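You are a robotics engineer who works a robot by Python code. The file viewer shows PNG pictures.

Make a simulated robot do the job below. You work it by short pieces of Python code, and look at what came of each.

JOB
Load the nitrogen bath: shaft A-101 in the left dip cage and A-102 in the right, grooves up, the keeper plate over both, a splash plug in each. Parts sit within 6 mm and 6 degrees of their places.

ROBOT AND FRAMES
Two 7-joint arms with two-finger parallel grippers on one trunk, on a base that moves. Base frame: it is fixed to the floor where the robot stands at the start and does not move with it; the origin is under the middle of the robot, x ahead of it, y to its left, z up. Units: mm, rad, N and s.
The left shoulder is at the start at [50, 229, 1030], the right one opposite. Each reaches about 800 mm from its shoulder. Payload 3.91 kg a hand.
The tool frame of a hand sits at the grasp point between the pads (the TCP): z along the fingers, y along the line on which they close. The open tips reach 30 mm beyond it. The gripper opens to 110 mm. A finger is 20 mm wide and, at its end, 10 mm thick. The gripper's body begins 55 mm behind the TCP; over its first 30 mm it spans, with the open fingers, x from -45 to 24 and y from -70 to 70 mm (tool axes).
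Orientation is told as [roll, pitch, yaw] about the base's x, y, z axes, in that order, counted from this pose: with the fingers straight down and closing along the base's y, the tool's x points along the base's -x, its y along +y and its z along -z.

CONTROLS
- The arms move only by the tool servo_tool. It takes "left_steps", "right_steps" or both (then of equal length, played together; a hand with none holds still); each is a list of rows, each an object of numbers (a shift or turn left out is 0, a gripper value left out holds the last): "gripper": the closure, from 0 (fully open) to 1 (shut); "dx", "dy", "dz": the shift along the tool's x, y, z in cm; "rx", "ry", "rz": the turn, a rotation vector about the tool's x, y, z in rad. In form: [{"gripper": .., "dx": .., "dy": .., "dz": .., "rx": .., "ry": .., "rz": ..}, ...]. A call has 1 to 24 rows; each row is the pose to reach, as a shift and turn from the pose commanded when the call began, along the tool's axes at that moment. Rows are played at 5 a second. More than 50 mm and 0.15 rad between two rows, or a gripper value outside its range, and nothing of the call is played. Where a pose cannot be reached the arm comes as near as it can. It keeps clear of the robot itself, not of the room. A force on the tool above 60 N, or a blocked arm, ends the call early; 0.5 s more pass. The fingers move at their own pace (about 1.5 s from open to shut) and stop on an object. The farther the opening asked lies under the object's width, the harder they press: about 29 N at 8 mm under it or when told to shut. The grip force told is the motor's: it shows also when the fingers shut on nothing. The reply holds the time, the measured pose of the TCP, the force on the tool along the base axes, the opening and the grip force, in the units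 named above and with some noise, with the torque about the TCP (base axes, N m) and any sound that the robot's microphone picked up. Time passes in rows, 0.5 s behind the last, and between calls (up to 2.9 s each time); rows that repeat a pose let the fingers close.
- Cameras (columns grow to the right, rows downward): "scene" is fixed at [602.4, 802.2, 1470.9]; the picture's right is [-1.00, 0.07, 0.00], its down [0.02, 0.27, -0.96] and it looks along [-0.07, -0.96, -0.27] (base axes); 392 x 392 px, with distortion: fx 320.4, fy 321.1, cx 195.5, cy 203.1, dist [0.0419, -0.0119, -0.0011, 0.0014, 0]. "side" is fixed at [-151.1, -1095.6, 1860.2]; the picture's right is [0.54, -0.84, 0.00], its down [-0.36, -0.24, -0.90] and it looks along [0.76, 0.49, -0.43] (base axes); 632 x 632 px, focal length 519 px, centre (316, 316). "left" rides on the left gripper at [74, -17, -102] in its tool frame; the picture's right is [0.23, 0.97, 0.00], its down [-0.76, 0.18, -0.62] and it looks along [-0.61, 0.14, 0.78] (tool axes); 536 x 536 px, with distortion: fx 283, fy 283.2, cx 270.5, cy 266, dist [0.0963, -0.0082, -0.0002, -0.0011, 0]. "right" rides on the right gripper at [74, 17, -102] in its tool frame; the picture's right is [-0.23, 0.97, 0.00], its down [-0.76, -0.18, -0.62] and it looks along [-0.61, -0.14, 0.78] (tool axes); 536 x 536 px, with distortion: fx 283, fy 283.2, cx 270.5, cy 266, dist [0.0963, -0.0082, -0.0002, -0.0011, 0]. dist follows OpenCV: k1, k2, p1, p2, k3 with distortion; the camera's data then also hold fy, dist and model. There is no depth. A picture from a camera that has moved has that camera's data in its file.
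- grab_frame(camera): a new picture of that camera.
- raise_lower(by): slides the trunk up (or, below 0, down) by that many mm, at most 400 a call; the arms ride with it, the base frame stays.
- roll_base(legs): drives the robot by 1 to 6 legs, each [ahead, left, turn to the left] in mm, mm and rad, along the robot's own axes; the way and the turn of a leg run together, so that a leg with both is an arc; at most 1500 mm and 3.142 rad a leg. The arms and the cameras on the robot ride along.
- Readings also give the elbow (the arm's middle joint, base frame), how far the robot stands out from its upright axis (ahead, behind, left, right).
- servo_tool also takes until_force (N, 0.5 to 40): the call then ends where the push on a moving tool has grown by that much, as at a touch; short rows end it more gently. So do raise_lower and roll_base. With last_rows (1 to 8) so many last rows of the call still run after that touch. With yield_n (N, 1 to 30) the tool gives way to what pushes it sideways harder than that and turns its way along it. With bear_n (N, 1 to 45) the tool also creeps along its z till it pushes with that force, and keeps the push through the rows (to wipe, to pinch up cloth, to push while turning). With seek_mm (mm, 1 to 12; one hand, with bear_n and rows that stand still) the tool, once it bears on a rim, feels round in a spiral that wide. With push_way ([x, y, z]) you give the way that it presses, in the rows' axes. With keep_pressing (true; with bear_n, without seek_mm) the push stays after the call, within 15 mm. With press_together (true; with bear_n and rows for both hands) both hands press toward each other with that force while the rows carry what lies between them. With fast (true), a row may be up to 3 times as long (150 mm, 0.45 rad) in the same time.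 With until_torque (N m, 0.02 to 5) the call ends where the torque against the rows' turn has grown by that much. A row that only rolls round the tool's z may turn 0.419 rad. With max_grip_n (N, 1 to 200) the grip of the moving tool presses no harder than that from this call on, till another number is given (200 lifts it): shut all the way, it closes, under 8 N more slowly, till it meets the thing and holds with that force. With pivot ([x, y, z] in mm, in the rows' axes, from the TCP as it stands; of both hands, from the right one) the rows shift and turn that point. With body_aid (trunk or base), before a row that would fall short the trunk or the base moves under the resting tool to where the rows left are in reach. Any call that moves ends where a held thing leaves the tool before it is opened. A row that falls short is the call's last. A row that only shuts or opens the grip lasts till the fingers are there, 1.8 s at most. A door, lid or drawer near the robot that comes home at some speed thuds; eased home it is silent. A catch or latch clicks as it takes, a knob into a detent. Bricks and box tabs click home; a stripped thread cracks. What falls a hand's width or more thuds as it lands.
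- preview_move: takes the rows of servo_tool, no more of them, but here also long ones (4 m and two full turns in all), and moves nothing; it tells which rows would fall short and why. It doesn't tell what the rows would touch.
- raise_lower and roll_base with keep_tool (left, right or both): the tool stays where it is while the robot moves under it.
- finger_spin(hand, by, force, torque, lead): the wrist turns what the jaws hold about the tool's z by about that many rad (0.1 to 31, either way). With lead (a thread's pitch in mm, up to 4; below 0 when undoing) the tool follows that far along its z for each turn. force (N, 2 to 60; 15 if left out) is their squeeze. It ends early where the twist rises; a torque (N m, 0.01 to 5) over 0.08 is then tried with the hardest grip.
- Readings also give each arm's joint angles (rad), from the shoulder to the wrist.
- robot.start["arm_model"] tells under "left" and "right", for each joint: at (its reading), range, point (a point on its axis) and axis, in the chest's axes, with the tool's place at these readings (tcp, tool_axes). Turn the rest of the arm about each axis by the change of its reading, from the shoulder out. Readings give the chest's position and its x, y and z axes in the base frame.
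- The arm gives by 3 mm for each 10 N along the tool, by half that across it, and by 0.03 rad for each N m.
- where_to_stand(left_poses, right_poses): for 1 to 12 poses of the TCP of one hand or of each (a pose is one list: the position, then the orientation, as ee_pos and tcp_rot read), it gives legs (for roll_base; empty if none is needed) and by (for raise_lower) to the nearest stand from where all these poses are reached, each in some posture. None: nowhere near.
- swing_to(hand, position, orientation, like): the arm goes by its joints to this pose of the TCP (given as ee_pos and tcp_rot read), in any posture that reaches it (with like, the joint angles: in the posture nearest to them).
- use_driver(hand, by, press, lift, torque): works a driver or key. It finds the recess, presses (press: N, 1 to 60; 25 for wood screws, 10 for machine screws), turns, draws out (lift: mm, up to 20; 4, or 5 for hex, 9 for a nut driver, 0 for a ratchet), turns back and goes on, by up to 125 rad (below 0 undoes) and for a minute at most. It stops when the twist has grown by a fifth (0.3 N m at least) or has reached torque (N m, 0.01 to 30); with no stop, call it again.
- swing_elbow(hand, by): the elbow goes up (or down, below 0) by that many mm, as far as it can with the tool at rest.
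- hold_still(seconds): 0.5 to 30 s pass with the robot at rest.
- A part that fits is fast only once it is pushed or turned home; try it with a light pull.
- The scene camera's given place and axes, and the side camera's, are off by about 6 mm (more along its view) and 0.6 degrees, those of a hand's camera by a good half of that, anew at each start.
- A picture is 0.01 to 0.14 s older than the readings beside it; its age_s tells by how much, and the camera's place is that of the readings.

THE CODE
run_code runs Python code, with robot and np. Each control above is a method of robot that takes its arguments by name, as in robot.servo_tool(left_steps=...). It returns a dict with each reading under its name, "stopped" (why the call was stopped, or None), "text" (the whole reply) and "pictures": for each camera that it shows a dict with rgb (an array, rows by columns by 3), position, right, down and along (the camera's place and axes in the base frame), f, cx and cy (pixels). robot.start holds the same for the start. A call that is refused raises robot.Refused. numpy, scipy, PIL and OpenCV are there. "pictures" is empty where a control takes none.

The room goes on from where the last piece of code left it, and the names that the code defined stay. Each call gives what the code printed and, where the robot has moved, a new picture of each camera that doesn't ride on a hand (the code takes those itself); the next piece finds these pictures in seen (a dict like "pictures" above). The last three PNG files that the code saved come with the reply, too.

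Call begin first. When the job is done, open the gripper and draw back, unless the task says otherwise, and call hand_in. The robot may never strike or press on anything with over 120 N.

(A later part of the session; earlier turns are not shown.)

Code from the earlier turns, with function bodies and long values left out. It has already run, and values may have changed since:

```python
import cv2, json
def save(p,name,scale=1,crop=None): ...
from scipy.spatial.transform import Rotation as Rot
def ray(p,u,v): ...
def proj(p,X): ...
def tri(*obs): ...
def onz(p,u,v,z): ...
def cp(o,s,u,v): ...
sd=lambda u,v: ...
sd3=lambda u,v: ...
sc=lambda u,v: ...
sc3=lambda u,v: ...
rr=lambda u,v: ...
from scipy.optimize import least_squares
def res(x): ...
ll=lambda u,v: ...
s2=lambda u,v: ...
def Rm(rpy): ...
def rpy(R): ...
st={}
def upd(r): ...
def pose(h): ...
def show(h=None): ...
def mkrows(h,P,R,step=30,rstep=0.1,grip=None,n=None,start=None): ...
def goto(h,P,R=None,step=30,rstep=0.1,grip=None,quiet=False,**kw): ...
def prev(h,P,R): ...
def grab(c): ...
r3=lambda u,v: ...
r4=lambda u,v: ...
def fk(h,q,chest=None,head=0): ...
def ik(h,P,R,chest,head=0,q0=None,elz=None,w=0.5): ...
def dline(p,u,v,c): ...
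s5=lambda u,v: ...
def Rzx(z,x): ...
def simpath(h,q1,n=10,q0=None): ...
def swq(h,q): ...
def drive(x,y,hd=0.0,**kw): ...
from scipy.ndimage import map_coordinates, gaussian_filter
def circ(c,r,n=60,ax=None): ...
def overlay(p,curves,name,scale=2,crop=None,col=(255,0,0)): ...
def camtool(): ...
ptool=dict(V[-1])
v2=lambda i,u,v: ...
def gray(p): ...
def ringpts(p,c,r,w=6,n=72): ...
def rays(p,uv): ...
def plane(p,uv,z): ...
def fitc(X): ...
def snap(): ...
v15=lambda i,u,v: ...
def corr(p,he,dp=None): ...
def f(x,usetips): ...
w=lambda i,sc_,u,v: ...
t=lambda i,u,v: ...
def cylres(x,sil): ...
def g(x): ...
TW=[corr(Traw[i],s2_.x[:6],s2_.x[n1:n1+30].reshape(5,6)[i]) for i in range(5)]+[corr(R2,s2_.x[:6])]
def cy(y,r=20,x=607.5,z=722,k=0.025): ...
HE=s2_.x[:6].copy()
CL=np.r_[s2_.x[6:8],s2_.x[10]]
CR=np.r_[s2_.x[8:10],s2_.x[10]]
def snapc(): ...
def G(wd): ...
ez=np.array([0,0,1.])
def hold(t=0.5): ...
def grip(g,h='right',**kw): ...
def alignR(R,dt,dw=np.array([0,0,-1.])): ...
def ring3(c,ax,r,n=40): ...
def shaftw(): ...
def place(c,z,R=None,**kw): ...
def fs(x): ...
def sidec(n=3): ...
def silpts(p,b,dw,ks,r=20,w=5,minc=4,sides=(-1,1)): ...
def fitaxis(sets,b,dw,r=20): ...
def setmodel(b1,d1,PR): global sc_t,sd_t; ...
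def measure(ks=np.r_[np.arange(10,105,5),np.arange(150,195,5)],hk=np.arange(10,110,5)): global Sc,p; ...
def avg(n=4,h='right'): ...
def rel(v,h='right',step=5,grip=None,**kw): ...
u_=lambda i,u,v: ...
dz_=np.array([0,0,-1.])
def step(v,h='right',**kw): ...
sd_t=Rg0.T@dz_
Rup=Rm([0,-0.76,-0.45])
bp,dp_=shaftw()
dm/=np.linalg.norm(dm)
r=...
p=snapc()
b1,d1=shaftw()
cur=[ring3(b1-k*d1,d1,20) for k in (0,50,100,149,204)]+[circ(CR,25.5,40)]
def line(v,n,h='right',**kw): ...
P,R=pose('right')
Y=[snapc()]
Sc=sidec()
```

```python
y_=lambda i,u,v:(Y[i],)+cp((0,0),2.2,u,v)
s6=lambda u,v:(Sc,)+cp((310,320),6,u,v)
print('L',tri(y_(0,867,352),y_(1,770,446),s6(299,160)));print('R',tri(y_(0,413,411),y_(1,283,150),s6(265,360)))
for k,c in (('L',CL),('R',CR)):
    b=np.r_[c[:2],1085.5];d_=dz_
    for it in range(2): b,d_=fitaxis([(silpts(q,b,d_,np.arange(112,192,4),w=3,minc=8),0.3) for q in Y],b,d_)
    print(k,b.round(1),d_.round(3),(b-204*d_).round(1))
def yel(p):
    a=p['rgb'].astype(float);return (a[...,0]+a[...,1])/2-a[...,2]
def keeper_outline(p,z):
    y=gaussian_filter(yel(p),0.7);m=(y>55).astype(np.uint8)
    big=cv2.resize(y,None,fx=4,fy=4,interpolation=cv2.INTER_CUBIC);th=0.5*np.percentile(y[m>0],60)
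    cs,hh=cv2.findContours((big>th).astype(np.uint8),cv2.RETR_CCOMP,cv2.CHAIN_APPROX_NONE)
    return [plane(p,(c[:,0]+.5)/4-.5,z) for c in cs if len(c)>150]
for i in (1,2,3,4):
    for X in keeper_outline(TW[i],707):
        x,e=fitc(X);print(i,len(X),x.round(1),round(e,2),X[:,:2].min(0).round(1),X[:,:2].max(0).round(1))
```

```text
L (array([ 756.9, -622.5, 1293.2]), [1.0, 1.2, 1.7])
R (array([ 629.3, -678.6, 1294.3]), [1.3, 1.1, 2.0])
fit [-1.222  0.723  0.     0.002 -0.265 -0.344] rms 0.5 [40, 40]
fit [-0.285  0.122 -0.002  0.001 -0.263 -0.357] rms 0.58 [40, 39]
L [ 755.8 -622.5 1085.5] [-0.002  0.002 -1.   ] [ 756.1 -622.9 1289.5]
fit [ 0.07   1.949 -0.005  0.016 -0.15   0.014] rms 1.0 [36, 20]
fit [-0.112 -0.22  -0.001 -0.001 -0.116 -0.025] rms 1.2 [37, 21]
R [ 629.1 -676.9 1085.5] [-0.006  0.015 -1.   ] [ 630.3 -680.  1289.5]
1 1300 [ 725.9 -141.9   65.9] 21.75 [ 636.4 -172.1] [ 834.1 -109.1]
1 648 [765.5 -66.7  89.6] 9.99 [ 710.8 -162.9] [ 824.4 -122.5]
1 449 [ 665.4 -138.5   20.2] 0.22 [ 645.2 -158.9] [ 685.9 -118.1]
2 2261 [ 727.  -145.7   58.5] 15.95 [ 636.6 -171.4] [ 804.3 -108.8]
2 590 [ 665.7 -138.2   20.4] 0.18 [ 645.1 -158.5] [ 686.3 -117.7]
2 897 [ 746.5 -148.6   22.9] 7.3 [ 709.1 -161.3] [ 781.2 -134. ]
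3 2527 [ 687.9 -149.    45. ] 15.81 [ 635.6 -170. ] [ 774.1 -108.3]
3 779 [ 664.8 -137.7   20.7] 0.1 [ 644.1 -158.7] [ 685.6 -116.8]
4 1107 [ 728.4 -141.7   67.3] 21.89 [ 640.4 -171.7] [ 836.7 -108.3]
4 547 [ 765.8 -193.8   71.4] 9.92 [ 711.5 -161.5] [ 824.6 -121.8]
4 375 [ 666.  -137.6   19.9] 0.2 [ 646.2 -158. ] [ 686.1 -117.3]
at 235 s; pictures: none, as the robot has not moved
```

```python
TL=np.array([756.5,-622.7,1293.5]);TR=np.array([629.6,-678.7,1293.5])
def Rtop(az,th):
    f_=np.array([np.cos(az),np.sin(az),0]);return Rzx(np.sin(th)*f_-np.cos(th)*ez,np.cos(th)*f_+np.sin(th)*ez)
goto('right',[650,-510,1390],[0,-0.6,-0.5],quiet=True)
drive(110,-20)
upd(robot.raise_lower(by=float(1032-st['chest position'][2])))
goto('right',[560,-230,1000],[0,-0.3,-1.0],quiet=True)
goto('right',[570,-200,960],[0,0,-2.2],quiet=True)
goto('right',[640,-140,880],Rtop(0,0.6),grip=G(60))
K=[snapc()];save(K[-1],'r1.png',2.2,(0,0,536,360))
```

```text
right pos [561.9, -345.7, 1390.7] rot [-0.003, -0.601, -0.502] F [-0.2, 0.5, -0.1] T [-0.03, -0.01, -0.01] w 99.3 gf 0.1 
   q [2.482, 0.969, -1.806, 1.798, -1.548, 1.792, -1.937] elbow [284.0, -496.4, 1424.7]
   stopped None base [113.8, -22.0, -0.004] chest [114.2, -21.5, 1275.4] t 239.0
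right pos [640.8, -139.6, 880.8] rot [-0.006, 0.598, -3.137] F [0.1, 0.5, 0.4] T [0.01, -0.01, 0.03] w 59.5 gf 0.0 
   q [2.049, 0.527, -2.128, 1.906, -1.909, 1.026, 1.496] elbow [412.0, -393.2, 1149.4]
   stopped None base [113.7, -21.8, -0.004] chest [114.8, -22.1, 1030.2] t 250.2
at 251 s; pictures: scene, side, r1.png
```

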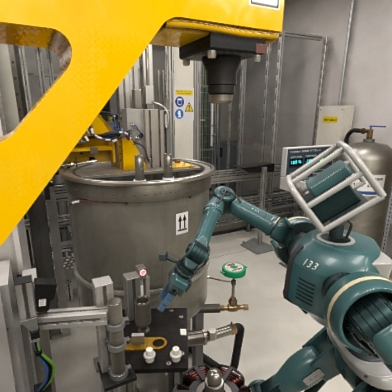

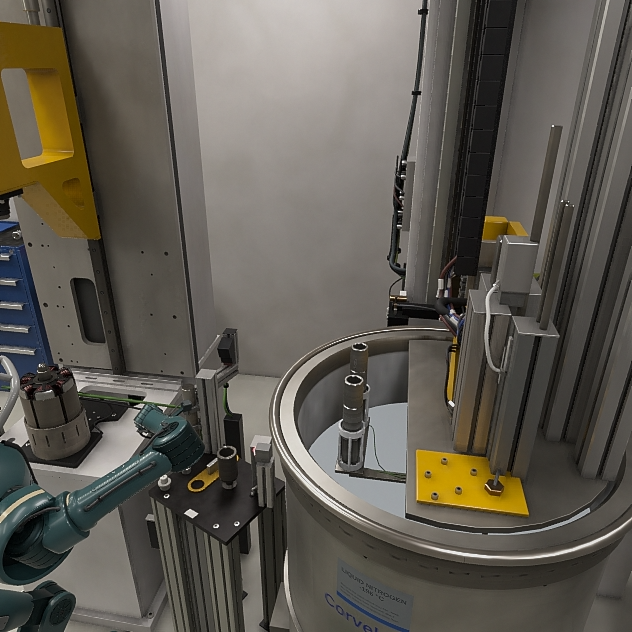

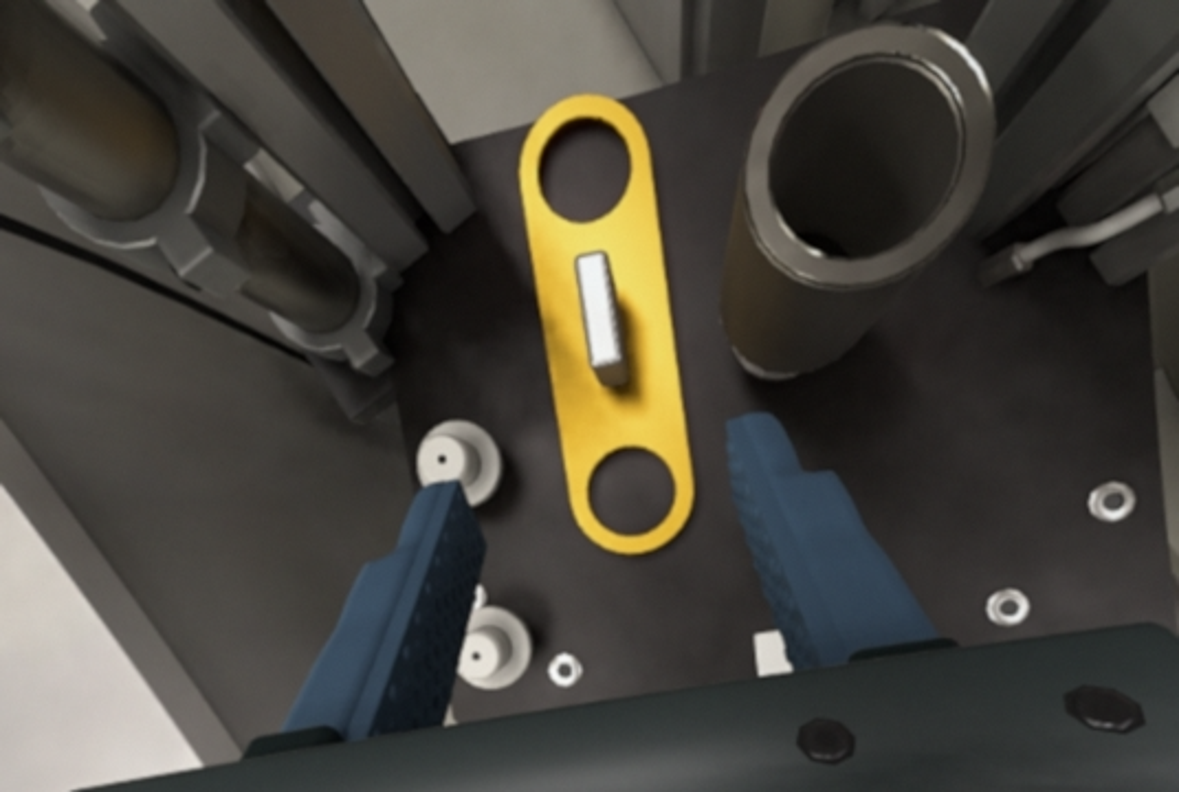

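```python
k_=lambda i,u,v:(K[i],)+cp((0,0),2.2,u,v)
def holes(p,z):
    out=[]
    for X in keeper_outline(p,z):
        x,e=fitc(X)
        if 17<x[2]<24 and e<1.0: out.append((x.round(2),round(e,2)))
    return out
print(holes(K[0],707))
print('plug2',tri(k_(0,442,459),t(1,742,497)),'plug1',tri(k_(0,476,656),t(1,734,277),t(2,576,85),t(0,1109,302)))
print('tab',[onz(*k_(0,*q),743) for q in [(576,256),(606,251),(590,366),(623,361)]])
print('holder',tri(k_(0,868,158),u_(0,632,272),u_(1,601,240)))
RK=Rtop(-0.025,np.radians(50));cK=np.array([727,-139.8,728.]);PK=cK-18*RK[:,2];print(PK)
goto('right',PK-45*RK[:,2]+[0,0,15],RK,grip=G(36),step=15)
K.append(snapc());print(holes(K[1],707));save(K[-1],'r1.png',2.2,(0,0,536,360))
```

```text
[(array([ 666.  , -137.98,   20.5 ]), np.float64(0.07)), (array([ 805.86, -142.34,   20.52]), np.float64(0.09))]
plug2 (array([691.4, -64.7, 744.6]), [0.2, 0.2]) plug1 (array([606.1, -62.4, 745.2]), [0.7, 0.1, 0.5, 0.2])
tab [array([ 757.3, -135.3,  743. ]), array([ 756.2, -147.3,  743. ]), array([ 715.5, -133. ,  743. ]), array([ 714.5, -146.4,  743. ])]
holder (array([ 723.4, -213.8,  823.9]), [3.5, 0.4, 3.2])
[ 713.2155088  -139.45531591  739.57017697]
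right pos [678.2, -138.2, 783.7] rot [0.006, 0.875, 3.115] F [-0.3, 0.1, 0.0] T [0.04, 0.02, 0.02] w 35.5 gf 0.0 
   q [1.756, 0.44, -2.217, 1.815, -2.573, 1.044, 1.922] elbow [447.1, -369.4, 1073.5]
   stopped None base [113.7, -21.8, -0.004] chest [114.7, -22.0, 1029.8] t 252.5
[(array([ 805.33, -141.17,   20.56]), np.float64(0.13))]
at 253 s; pictures: scene, side, r1.png
```

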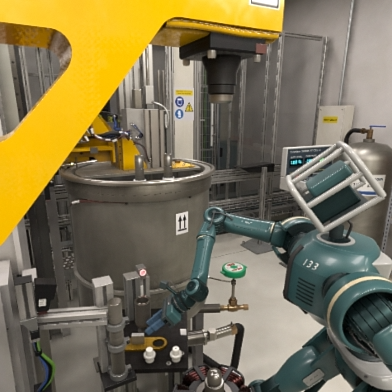

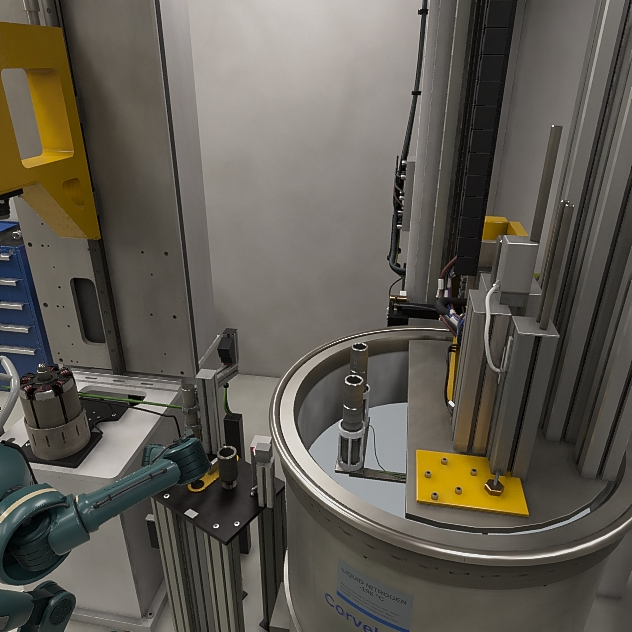

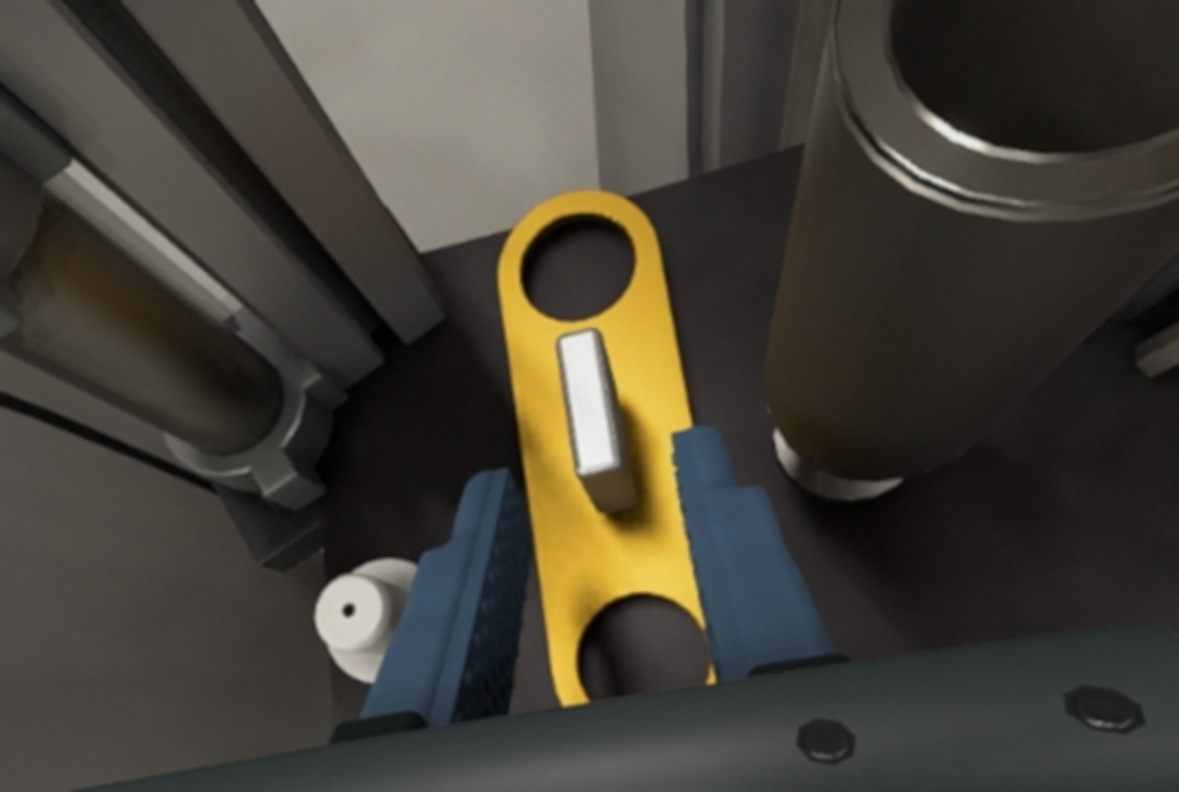

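```python
print(ik('right',PK,RK,st['chest position']))
goto('right',PK-18*RK[:,2]+[0,0,4],RK,step=6,until_force=5,quiet=True)
r=goto('right',PK,RK,step=4,until_force=5)
if not r['stopped']:
    upd(robot.servo_tool(right_steps=[{'gripper':G(24)},{'gripper':G(16)},{'gripper':G(12)},{'gripper':1.0},{'gripper':1.0}]));hold(1);show('right')
K.append(snapc());print(holes(K[-1],707));save(K[-1],'r1.png',2,(0,0,536,360));PKg=pose('right')
```

```text
(array([ 1.64,  0.38, -2.23,  1.61, -2.63,  0.93,  1.92]), np.float64(0.0), array([ 458., -353., 1039.]), array([ 568., -136.,  862.]))
right pos [711.8, -138.0, 740.0] rot [-0.002, 0.874, 3.115] F [-0.7, 0.1, 0.2] T [0.0, 0.0, 0.0] w 35.5 gf 0.0 
   q [1.656, 0.374, -2.246, 1.614, -2.62, 0.925, 1.93] elbow [458.5, -348.6, 1041.4]
   stopped None base [113.7, -21.8, -0.004] chest [114.6, -23.2, 1030.5] t 256.5
right pos [711.9, -137.7, 739.9] rot [-0.001, 0.874, 3.115] F [-0.4, 0.6, 0.4] T [-0.03, 0.0, -0.02] w 14.0 gf 29.1 
   q [1.655, 0.372, -2.244, 1.613, -2.62, 0.927, 1.93] elbow [456.1, -350.6, 1042.3]
   stopped None base [113.7, -21.8, -0.004] chest [114.6, -23.2, 1030.5] t 259.0
[(array([ 804.66, -142.31,   20.51]), np.float64(0.12))]
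at 260 s; pictures: scene, side, r1.png
```

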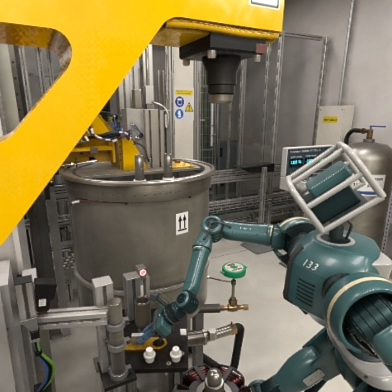

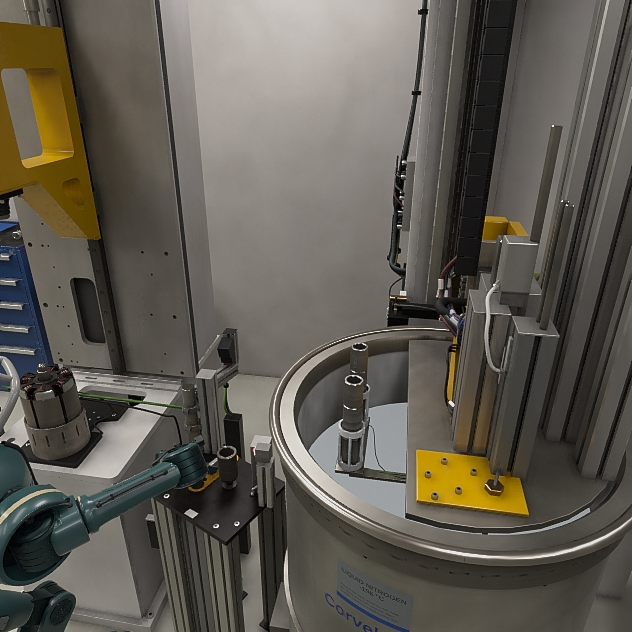

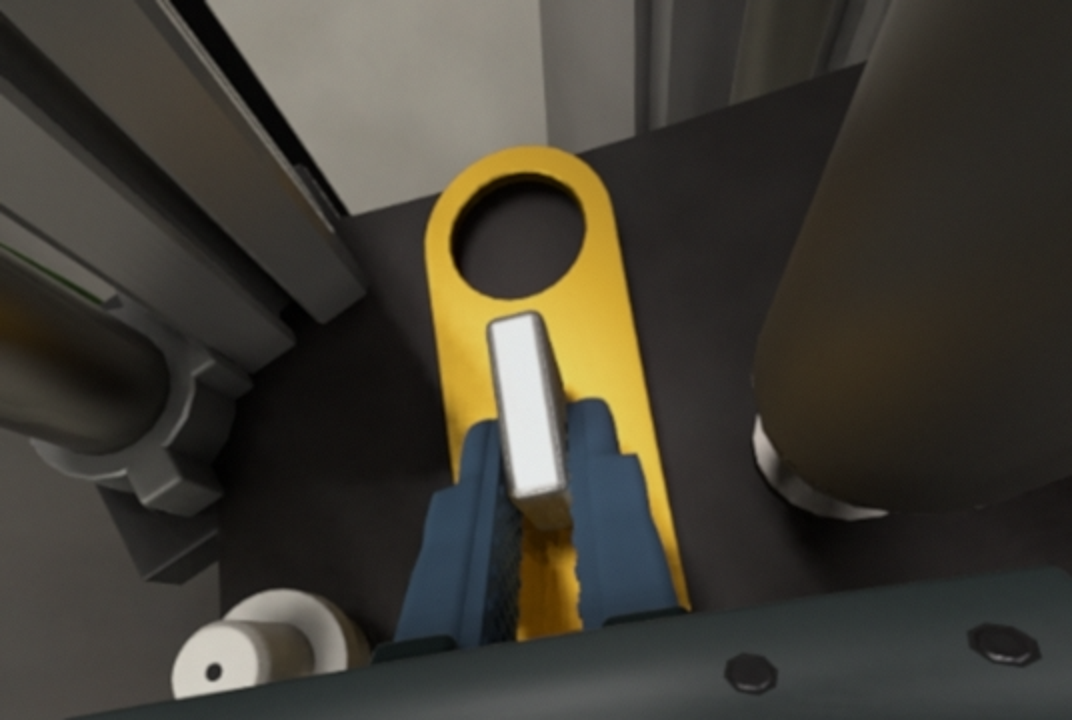

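```python
line([0,0,12],8);hold();print(st['right_mean force'])
q=snapc();save(q,'r1.png',1.5,(0,0,536,360))
print(holes(q,707+st['right_ee_pos'][2]-PKg[0][2]))
```

```text
[711.5, -138.8, 751.1] [-0.001, 0.87, 3.115] [0.8, 0.1, -3.8] [-0.02, 0.05, -0.02] 14.0 None
[-0.09, 0.07, -4.36]
[(array([ 804.32, -142.3 ,   20.22]), np.float64(0.16))]
at 262 s; pictures: scene, side, r1.png
```

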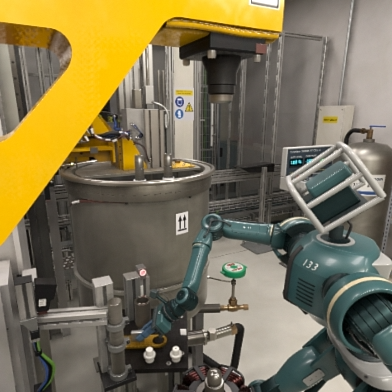

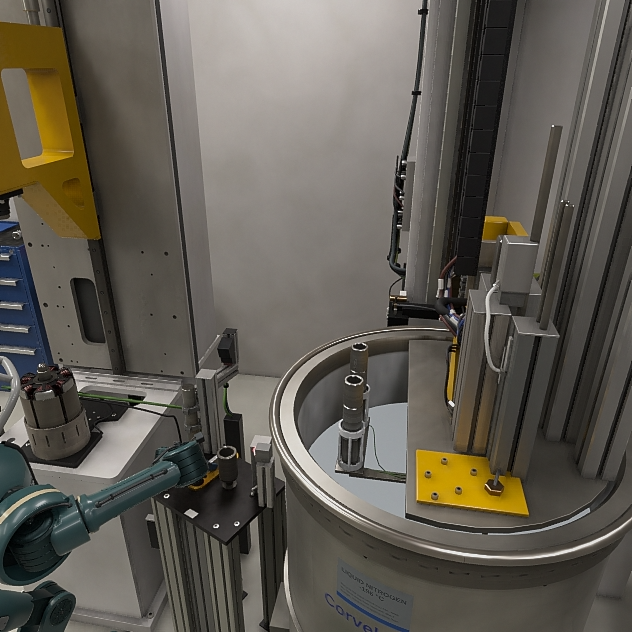

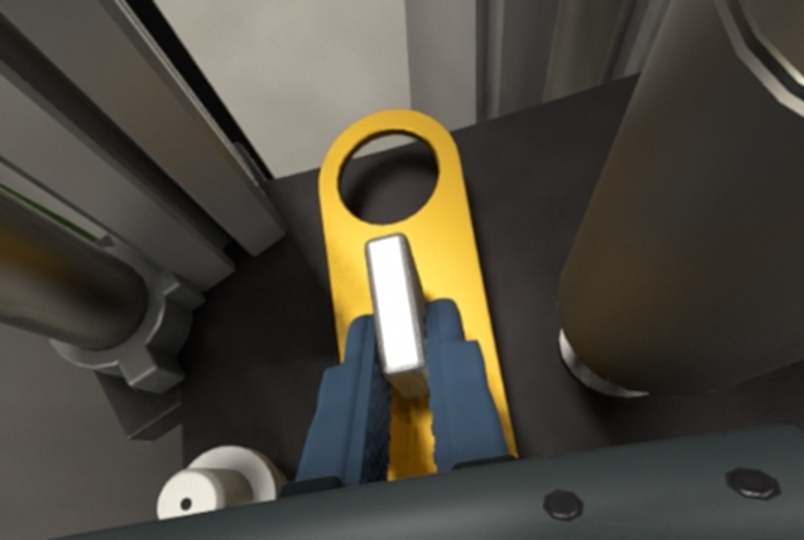

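```python
Rg=PKg[1]
Rz=lambda a_:Rot.from_euler('z',a_).as_matrix()
RK2=Rz(np.pi/2+0.026)@Rg
q_=st['right_joint angles']
for P_,R_ in [([650,-138,800],Rg),([580,-165,805],Rg),([580,-190,805],Rz(0.8)@Rg),([632,-224,780],RK2),([632,-224,740],RK2)]:
    o=ik('right',P_,R_,st['chest position'],q0=q_);q_=o[0];print(o)
goto('right',[655,-138,800],Rg,step=10,until_force=8,quiet=True)
goto('right',[580,-165,805],Rg,step=15,quiet=True)
goto('right',[580,-190,805],Rz(0.8)@Rg,step=15,rstep=0.07,quiet=True)
goto('right',[600,-215,800],RK2,step=15,rstep=0.07,quiet=True)
goto('right',[630,-224,770],RK2,step=10)
q=snapc();save(q,'r1.png',1.5,(0,0,536,360));print(holes(q,707+st['right_ee_pos'][2]-PKg[0][2]))
```

```text
(array([ 1.81,  0.47, -2.22,  1.95, -2.57,  1.12,  1.96]), np.float64(0.0), array([ 443., -379., 1085.]), array([ 504., -134.,  922.]))
(array([ 1.84,  0.6 , -2.27,  2.24, -2.66,  1.26,  2.05]), np.float64(0.0), array([ 423., -414., 1089.]), array([ 434., -161.,  927.]))
(array([ 2.05,  0.93, -2.55,  2.13, -2.85,  0.25,  1.41]), np.float64(0.0), array([ 344., -494., 1106.]), array([ 476., -292.,  927.]))
(array([ 1.79,  0.68, -2.56,  1.31, -2.85, -0.92,  0.98]), np.float64(33.5), array([ 410., -439., 1067.]), array([ 631., -378.,  872.]))
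(array([ 1.7 ,  0.65, -2.56,  1.26, -2.85, -0.9 ,  0.94]), np.float64(24.4), array([ 418., -432., 1047.]), array([ 629., -377.,  840.]))
right pos [630.8, -223.0, 770.7] rot [0.003, 0.871, -1.567] F [0.0, -0.4, -4.9] T [-0.1, -0.03, 0.01] w 14.0 gf 28.9 
   q [1.293, 0.899, -1.583, 1.356, -0.785, 1.045, -1.475] elbow [364.3, -482.7, 975.8]
   stopped None base [113.7, -21.8, -0.004] chest [115.3, -21.2, 1030.9] t 275.7
[(array([ 629.75, -132.27,   20.02]), np.float64(0.32))]
at 276 s; pictures: scene, side, r1.png
```

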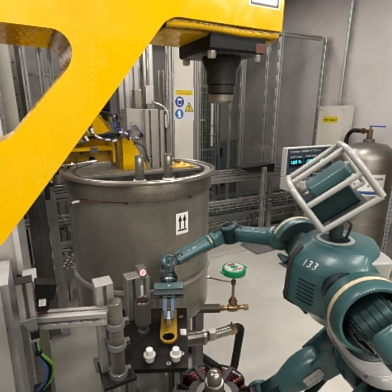

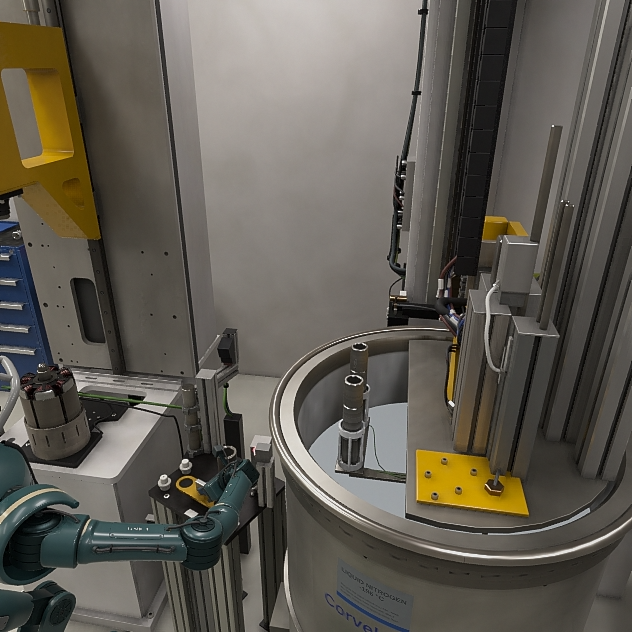

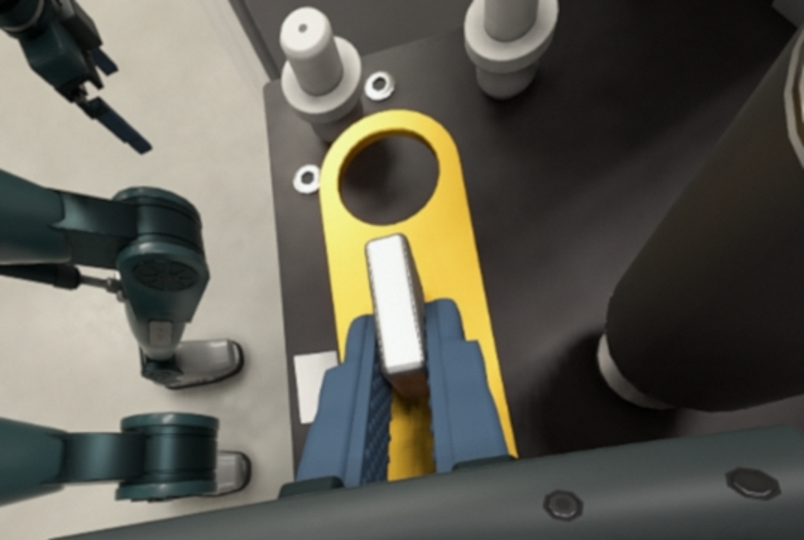

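```python
line([0,-4,-22],4)
line([0,0,-14],10,until_force=4);hold();print(st['right_mean force'])
upd(robot.servo_tool(right_steps=[{'gripper':G(w_)} for w_ in (12,18,26,36,36)]));hold()
line([0,0,60],5)
q=snapc();print(holes(q,707))
RK3=Rtop(0,np.radians(45))
q_=st['right_joint angles']
goto('right',[590,-215,840],Rtop(1.2,0.4),grip=G(62),quiet=True)
goto('right',[590,-210,840],Rtop(0.0,0.4))
K.append(snapc());print(holes(K[-1],707));save(K[-1],'r1.png',2,(0,0,536,360))
```

```text
[629.7, -228.7, 747.8] [0.004, 0.871, -1.569] [0.1, 0.7, -4.7] [-0.11, -0.01, 0.01] 14.0 None
[630.7, -228.5, 740.7] [0.001, 0.874, -1.572] [-0.5, -1.0, -2.1] [-0.01, 0.03, 0.01] 14.0 stopped in row 9 (right hand): the force on the tool changed by as much as was asked; the commanded pose now lies on the row's line, as far along as the tool got
[0.21, -0.86, -3.08]
[629.9, -228.6, 801.4] [0.003, 0.866, -1.57] [1.0, 0.0, -0.1] [0.01, 0.0, 0.02] 35.9 None
[(array([ 630.87, -135.04,   20.5 ]), np.float64(0.08))]
right pos [589.9, -208.5, 838.6] rot [-0.004, 0.403, 3.142] F [-0.4, -0.2, -0.2] T [0.0, -0.02, 0.04] w 62.1 gf 0.0 
   q [1.794, 0.843, -1.897, 2.037, -1.899, 1.216, 1.269] elbow [379.4, -469.1, 1073.8]
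   stopped None base [113.7, -21.8, -0.004] chest [115.2, -23.0, 1032.0] t 289.0
[(array([ 630.08, -134.21,   20.49]), np.float64(0.07)), (array([ 629.69, -274.01,   20.77]), np.float64(0.09))]
at 290 s; pictures: scene, side, r1.png
```

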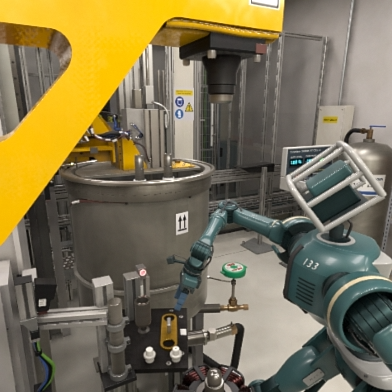

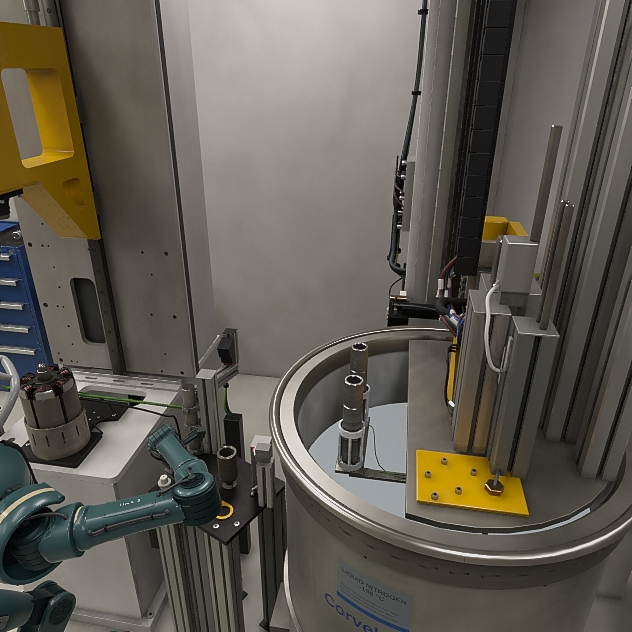

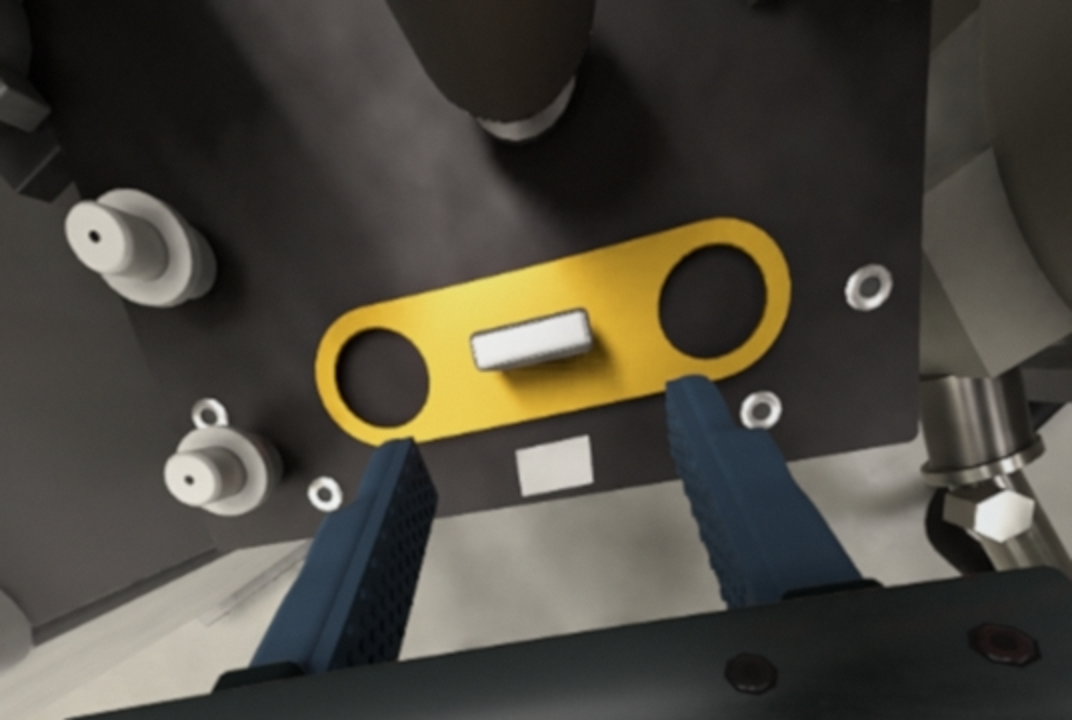

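```python
RK3=Rtop(-0.003,np.radians(45));cK=np.array([630.2,-204.4,729.5]);PK=cK-14*RK3[:,2];print(PK)
print(ik('right',PK,RK3,st['chest position']))
goto('right',PK-40*RK3[:,2]+[0,0,15],RK3,step=12,grip=G(62))
q=snapc();print(holes(q,707))
goto('right',PK-14*RK3[:,2]+[0,0,4],RK3,step=6,until_force=5,quiet=True)
r=goto('right',PK,RK3,step=4,until_force=5)
K.append(snapc());print(holes(K[-1],707));save(K[-1],'r1.png',2,(0,0,536,360))
```

```text
[ 620.30054961 -204.37030156  739.39949494]
(array([ 1.44,  0.8 , -1.96,  2.01, -2.75,  1.1 ,  1.67]), np.float64(0.0), array([ 391., -463.,  994.]), array([ 486., -204.,  874.]))
right pos [591.1, -204.0, 782.7] rot [0.008, 0.783, -3.142] F [0.2, 0.0, -1.1] T [0.02, -0.03, 0.0] w 62.1 gf 0.1 
   q [1.602, 0.846, -2.021, 2.18, -2.653, 1.189, 1.693] elbow [381.8, -473.1, 1027.7]
   stopped None base [113.7, -21.8, -0.004] chest [115.0, -21.4, 1029.3] t 291.0
[]
right pos [619.2, -205.4, 739.4] rot [0.0, 0.792, -3.139] F [-1.2, 0.4, 0.0] T [0.0, 0.01, -0.04] w 62.1 gf 0.0 
   q [1.499, 0.785, -2.04, 2.012, -2.752, 1.077, 1.723] elbow [394.8, -462.5, 1006.8]
   stopped None base [113.7, -21.8, -0.004] chest [114.2, -22.6, 1032.1] t 295.0
[]
at 296 s; pictures: scene, side, r1.png
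```

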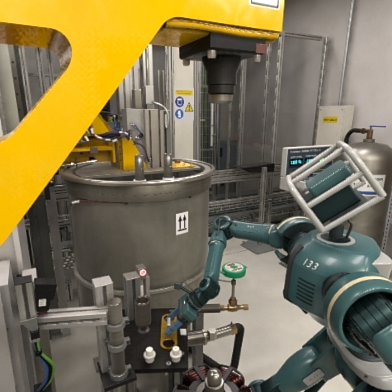

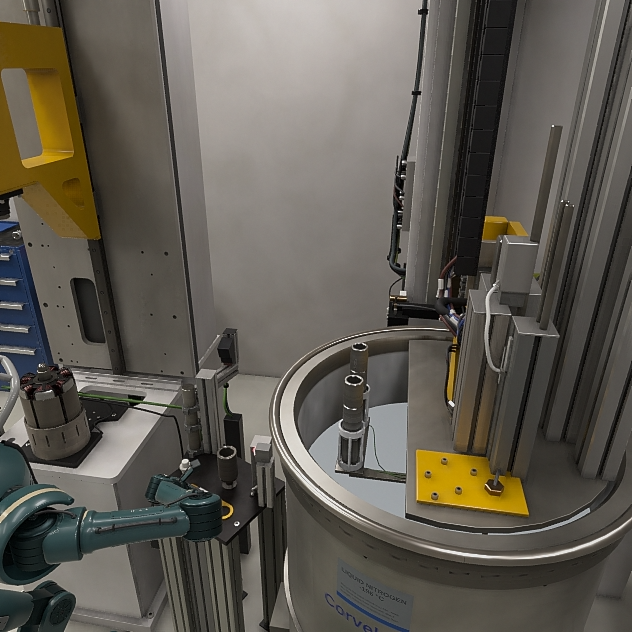

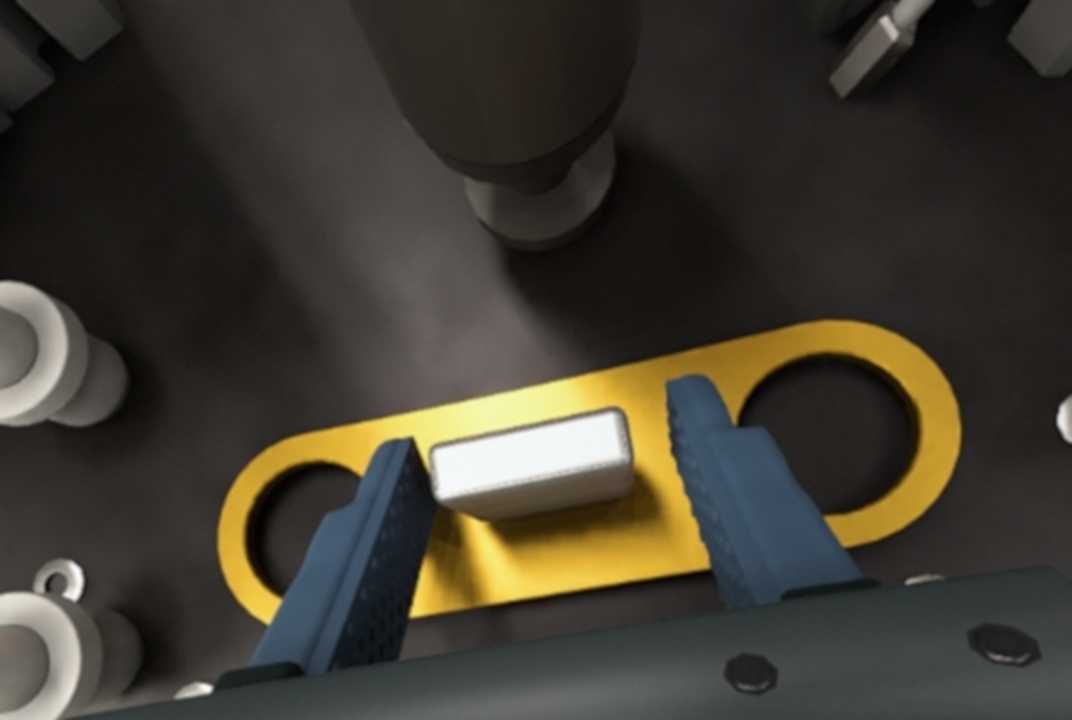

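```python
line([1.2,1.2,0],1)
upd(robot.servo_tool(right_steps=[{'gripper':G(52)},{'gripper':G(45)},{'gripper':G(41)},{'gripper':1.0},{'gripper':1.0}]));hold(1);show('right')
K.append(snapc());kq=K[-1];save(kq,'r1.png',2,(0,0,536,360));PKg=pose('right')
# keeper model from the unobstructed view
big=max(keeper_outline(K[-3],707),key=len)
def stad(X,c,a_,L=70):
    u=np.array([np.cos(a_),np.sin(a_)]);D=X[:,:2]-c;s=np.clip(D@u,-L,L);return np.linalg.norm(D-s[:,None]*u,axis=1)
sk=least_squares(lambda x:stad(big,x[:2],x[2],x[4])-x[3],[630,-204,np.pi/2,30,70],loss='cauchy',f_scale=0.3);print(sk.x)
X=np.concatenate(keeper_outline(kq,707))
def kres(x,X,ro=None,rh=20.6):
    ro=ro or sk.x[3]
    u=np.array([np.cos(x[2]),np.sin(x[2])]);e1=stad(X,x[:2],x[2],sk.x[4])-ro
    e2=np.minimum(np.linalg.norm(X[:,:2]-x[:2]-70*u,axis=1),np.linalg.norm(X[:,:2]-x[:2]+70*u,axis=1))-rh
    return np.where(np.abs(e1)<np.abs(e2),e1,e2)
def kfit(p,c,a_,z):
    uv=np.concatenate([proj(p,X) for X in keeper_outline(p,z)])
    s=least_squares(lambda x:kres(x,plane(p,uv,x[3])),[c[0],c[1],a_,z],loss='cauchy',f_scale=0.3,x_scale=[1,1,0.01,1]);print('kfit',s.x.round(3),(np.abs(s.fun)<0.5).mean().round(2));return s.x
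xk=kfit(kq,[630,-204],np.pi/2,707)
```

```text
[618.3, -204.0, 739.2] [0.001, 0.792, -3.14] [-0.1, -0.4, -0.7] [0.0, -0.02, -0.01] 62.1 None
right pos [621.3, -202.8, 738.0] rot [0.001, 0.792, -3.14] F [-0.9, 0.6, -0.2] T [0.02, -0.1, 0.03] w 44.0 gf 29.2 
   q [1.499, 0.78, -2.039, 2.005, -2.745, 1.075, 1.719] elbow [395.0, -458.4, 1005.0]
   stopped None base [113.7, -21.8, -0.004] chest [114.2, -22.7, 1031.8] t 298.7
[ 629.81760903 -203.96340358    1.56793377   28.99887166   69.95740527]
kfit [ 629.61  -204.26     1.568  708.246] 0.7
at 299 s; pictures: scene, side, r1.png
```

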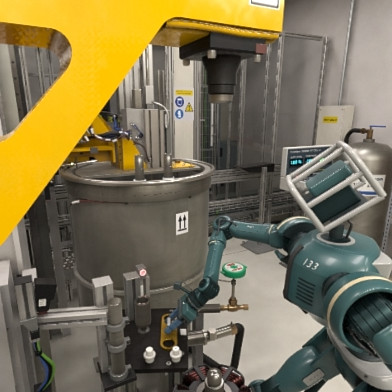

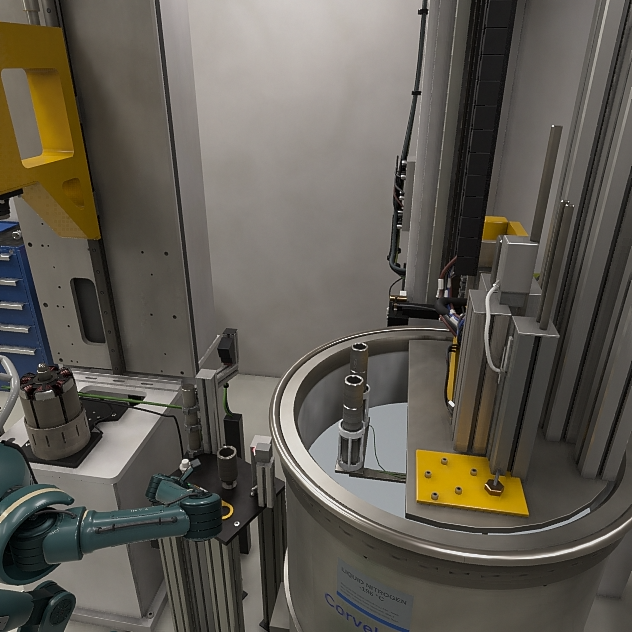

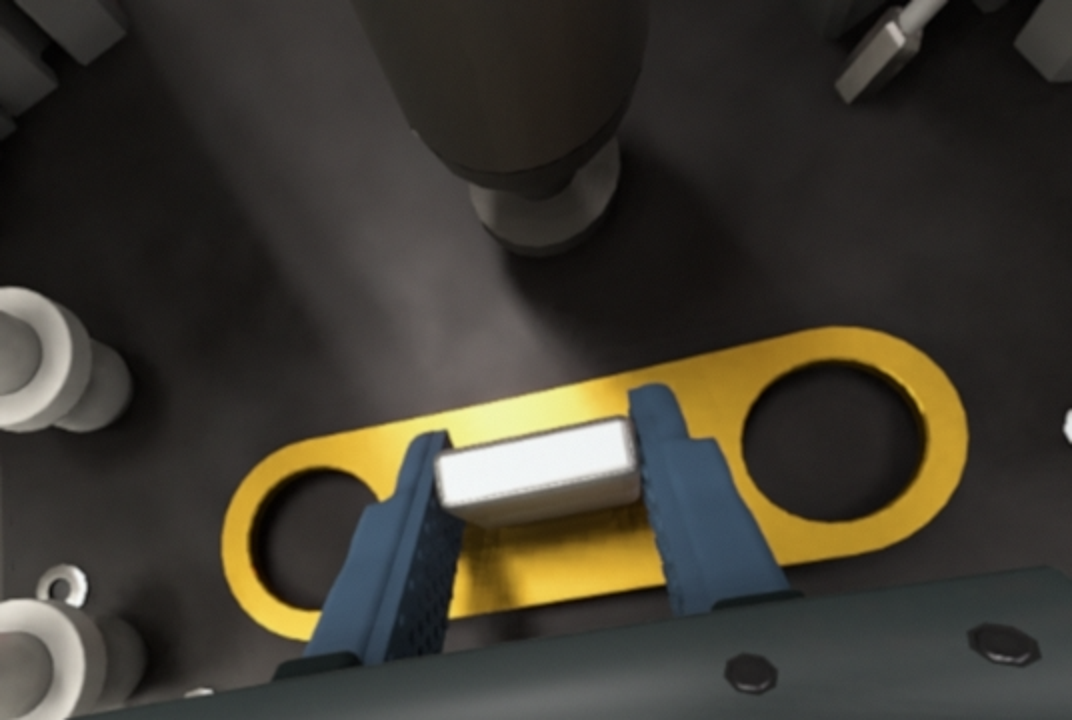

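```python
def camR(p): return np.stack([p['right'],p['down'],p['along']],1)
pt=corr(ptool,HE)
def w2t(p,X):  # world point seen in picture p -> tool frame
    return pt['position']+camR(pt)@(camR(p).T@(np.array(X)-p['position']))
def w2td(p,v): return camR(pt)@(camR(p).T@np.array(v))
def t2w(p,X): return p['position']+camR(p)@(camR(pt).T@(np.array(X)-pt['position']))
def t2wd(p,v): return camR(p)@(camR(pt).T@np.array(v))
kc_t=w2t(kq,[xk[0],xk[1],xk[3]]);ku_t=w2td(kq,[np.cos(xk[2]),np.sin(xk[2]),0]);kn_t=w2td(kq,[0,0,1.]);print(kc_t,ku_t,kn_t)
line([0,0,14],8);hold();print(st['right_mean force'])
def kcurves(p):
    c=t2w(p,kc_t);u=t2wd(p,ku_t);n=t2wd(p,kn_t);return [ring3(c+s*70*u,n,r) for s in(-1,1) for r in (20.6,29)]
q=snapc();overlay(q,kcurves(q),'o.png',2,(0,120,536,360))
az=np.arctan2(*(TL-TR)[1::-1])-np.pi/2;print(az);RKb=Rtop(az,np.radians(45));mid=(TL+TR)/2
for stand,hd in (([210,-190],0),([210,-140],0),([170,-120],-0.2),([150,-150],-0.2)):
    for z in (1360,1222):
        print(stand,hd,z,ik('right',np.r_[mid[:2]+10*RKb[:2,2]*-1.4,z],RKb,[*stand,1277],hd,q0=[2.3,1,-1.8,1.7,-1.8,1.7,1.4]))
```

```text
[-15.18877606  -0.25385787  29.76103493] [ 0.0028328  -0.9999809   0.00549254] [ 0.71055055 -0.00185198 -0.70364372]
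[620.1, -203.7, 752.2] [0.001, 0.79, -3.14] [0.1, -0.3, -4.8] [-0.03, 0.03, -0.01] 44.0 None
[-0.23, -0.26, -3.81]
-1.1552072301171044
[210, -190] 0 1360 (array([ 2.35,  1.01, -1.91,  1.64, -1.97,  1.93,  1.5 ]), np.float64(0.0), array([ 394., -671., 1399.]), array([ 635., -519., 1494.]))
[210, -190] 0 1222 (array([ 2.13,  1.14, -2.  ,  1.86, -2.1 ,  1.77,  1.75]), np.float64(0.0), array([ 389., -692., 1348.]), array([ 635., -519., 1356.]))
[210, -140] 0 1360 (array([ 2.36,  1.08, -1.93,  1.58, -2.04,  1.86,  1.37]), np.float64(0.0), array([ 379., -634., 1386.]), array([ 635., -519., 1494.]))
[210, -140] 0 1222 (array([ 2.14,  1.23, -2.01,  1.8 , -2.16,  1.7 ,  1.62]), np.float64(0.0), array([ 367., -655., 1335.]), array([ 635., -519., 1356.]))
[170, -120] -0.2 1360 (array([ 2.17,  0.66, -1.9 ,  1.14, -1.94,  1.62,  1.28]), np.float64(0.0), array([ 349., -570., 1415.]), array([ 635., -519., 1494.]))
[170, -120] -0.2 1222 (array([ 1.98,  0.78, -1.97,  1.38, -2.06,  1.48,  1.54]), np.float64(0.0), array([ 345., -599., 1363.]), array([ 635., -519., 1356.]))
[150, -150] -0.2 1360 (array([ 2.14,  0.57, -1.9 ,  1.07, -1.93,  1.63,  1.31]), np.float64(0.0), array([ 350., -579., 1419.]), array([ 635., -519., 1494.]))
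[150, -150] -0.2 1222 (array([ 1.96,  0.69, -1.96,  1.32, -2.04,  1.5 ,  1.57]), np.float64(0.0), array([ 348., -610., 1365.]), array([ 635., -519., 1356.]))
at 302 s; pictures: scene, side, o.png
```

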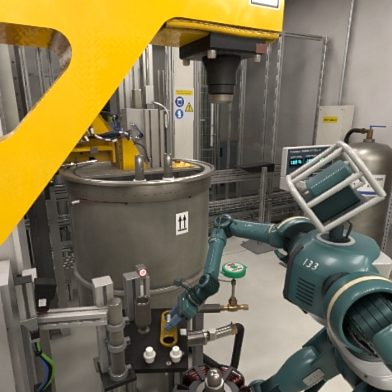

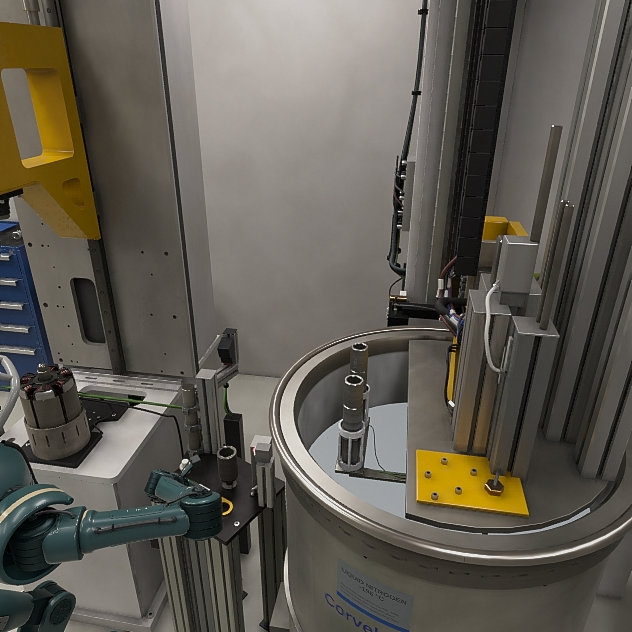

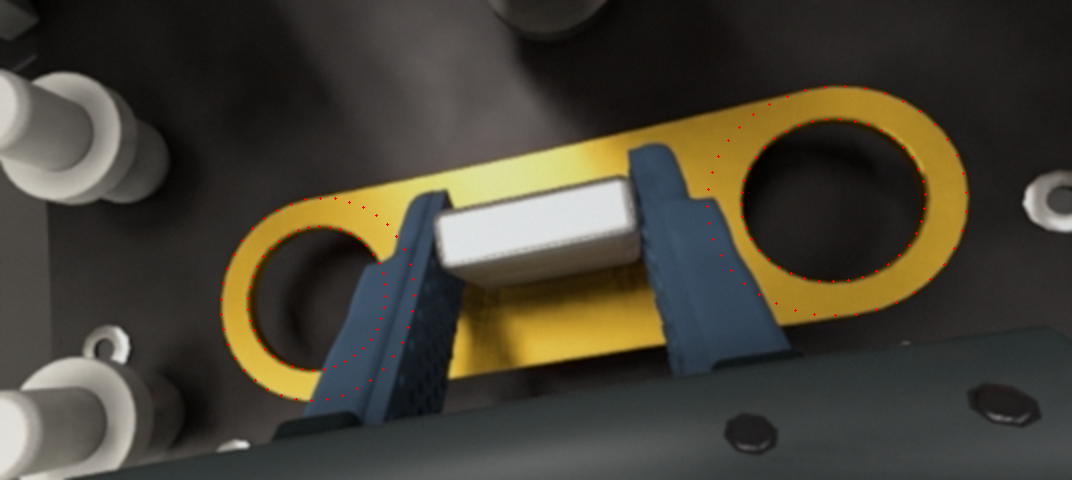

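```python
goto('right',[600,-210,860],RK3,step=12,quiet=True)
goto('right',[580,-260,1060],Rtop(-0.5,np.radians(45)),step=20,rstep=0.07)
upd(robot.raise_lower(by=float(1277-st['chest position'][2])))
goto('right',[590,-380,1400],Rtop(-0.8,np.radians(45)),step=20,rstep=0.07)
assert st['right_ee_pos'][2]>1390 and st['right_grip_width']>40
drive(190,-155)
q=snapc();overlay(q,kcurves(q),'o.png',2,(0,0,536,360));
```

```text
right pos [581.3, -261.9, 1060.4] rot [-0.003, 0.782, 2.644] F [-0.2, 0.3, -3.7] T [0.03, 0.02, 0.02] w 44.0 gf 28.5 
   q [2.19, 0.846, -1.703, 2.068, -1.841, 1.74, 1.6] elbow [341.9, -470.5, 1152.9]
   stopped None base [113.7, -21.8, -0.004] chest [114.9, -21.5, 1029.3] t 307.2
right pos [588.4, -381.0, 1403.9] rot [0.003, 0.789, 2.34] F [0.6, 0.0, -4.9] T [0.03, 0.04, -0.03] w 44.0 gf 27.9 
   q [2.45, 0.909, -1.855, 1.751, -1.798, 1.859, 1.4] elbow [298.4, -484.8, 1430.9]
   stopped None base [113.7, -21.8, -0.004] chest [114.9, -22.6, 1279.1] t 312.9
right pos [667.4, -508.7, 1402.4] rot [0.006, 0.79, 2.345] F [0.9, 0.1, -3.7] T [0.0, 0.05, 0.02] w 44.0 gf 29.1 
   q [2.449, 0.908, -1.855, 1.751, -1.799, 1.859, 1.4] elbow [377.6, -614.8, 1432.0]
   stopped None base [190.7, -151.1, 0.003] chest [190.2, -152.7, 1277.6] t 315.1
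at 316 s; pictures: scene, side, o.png
```

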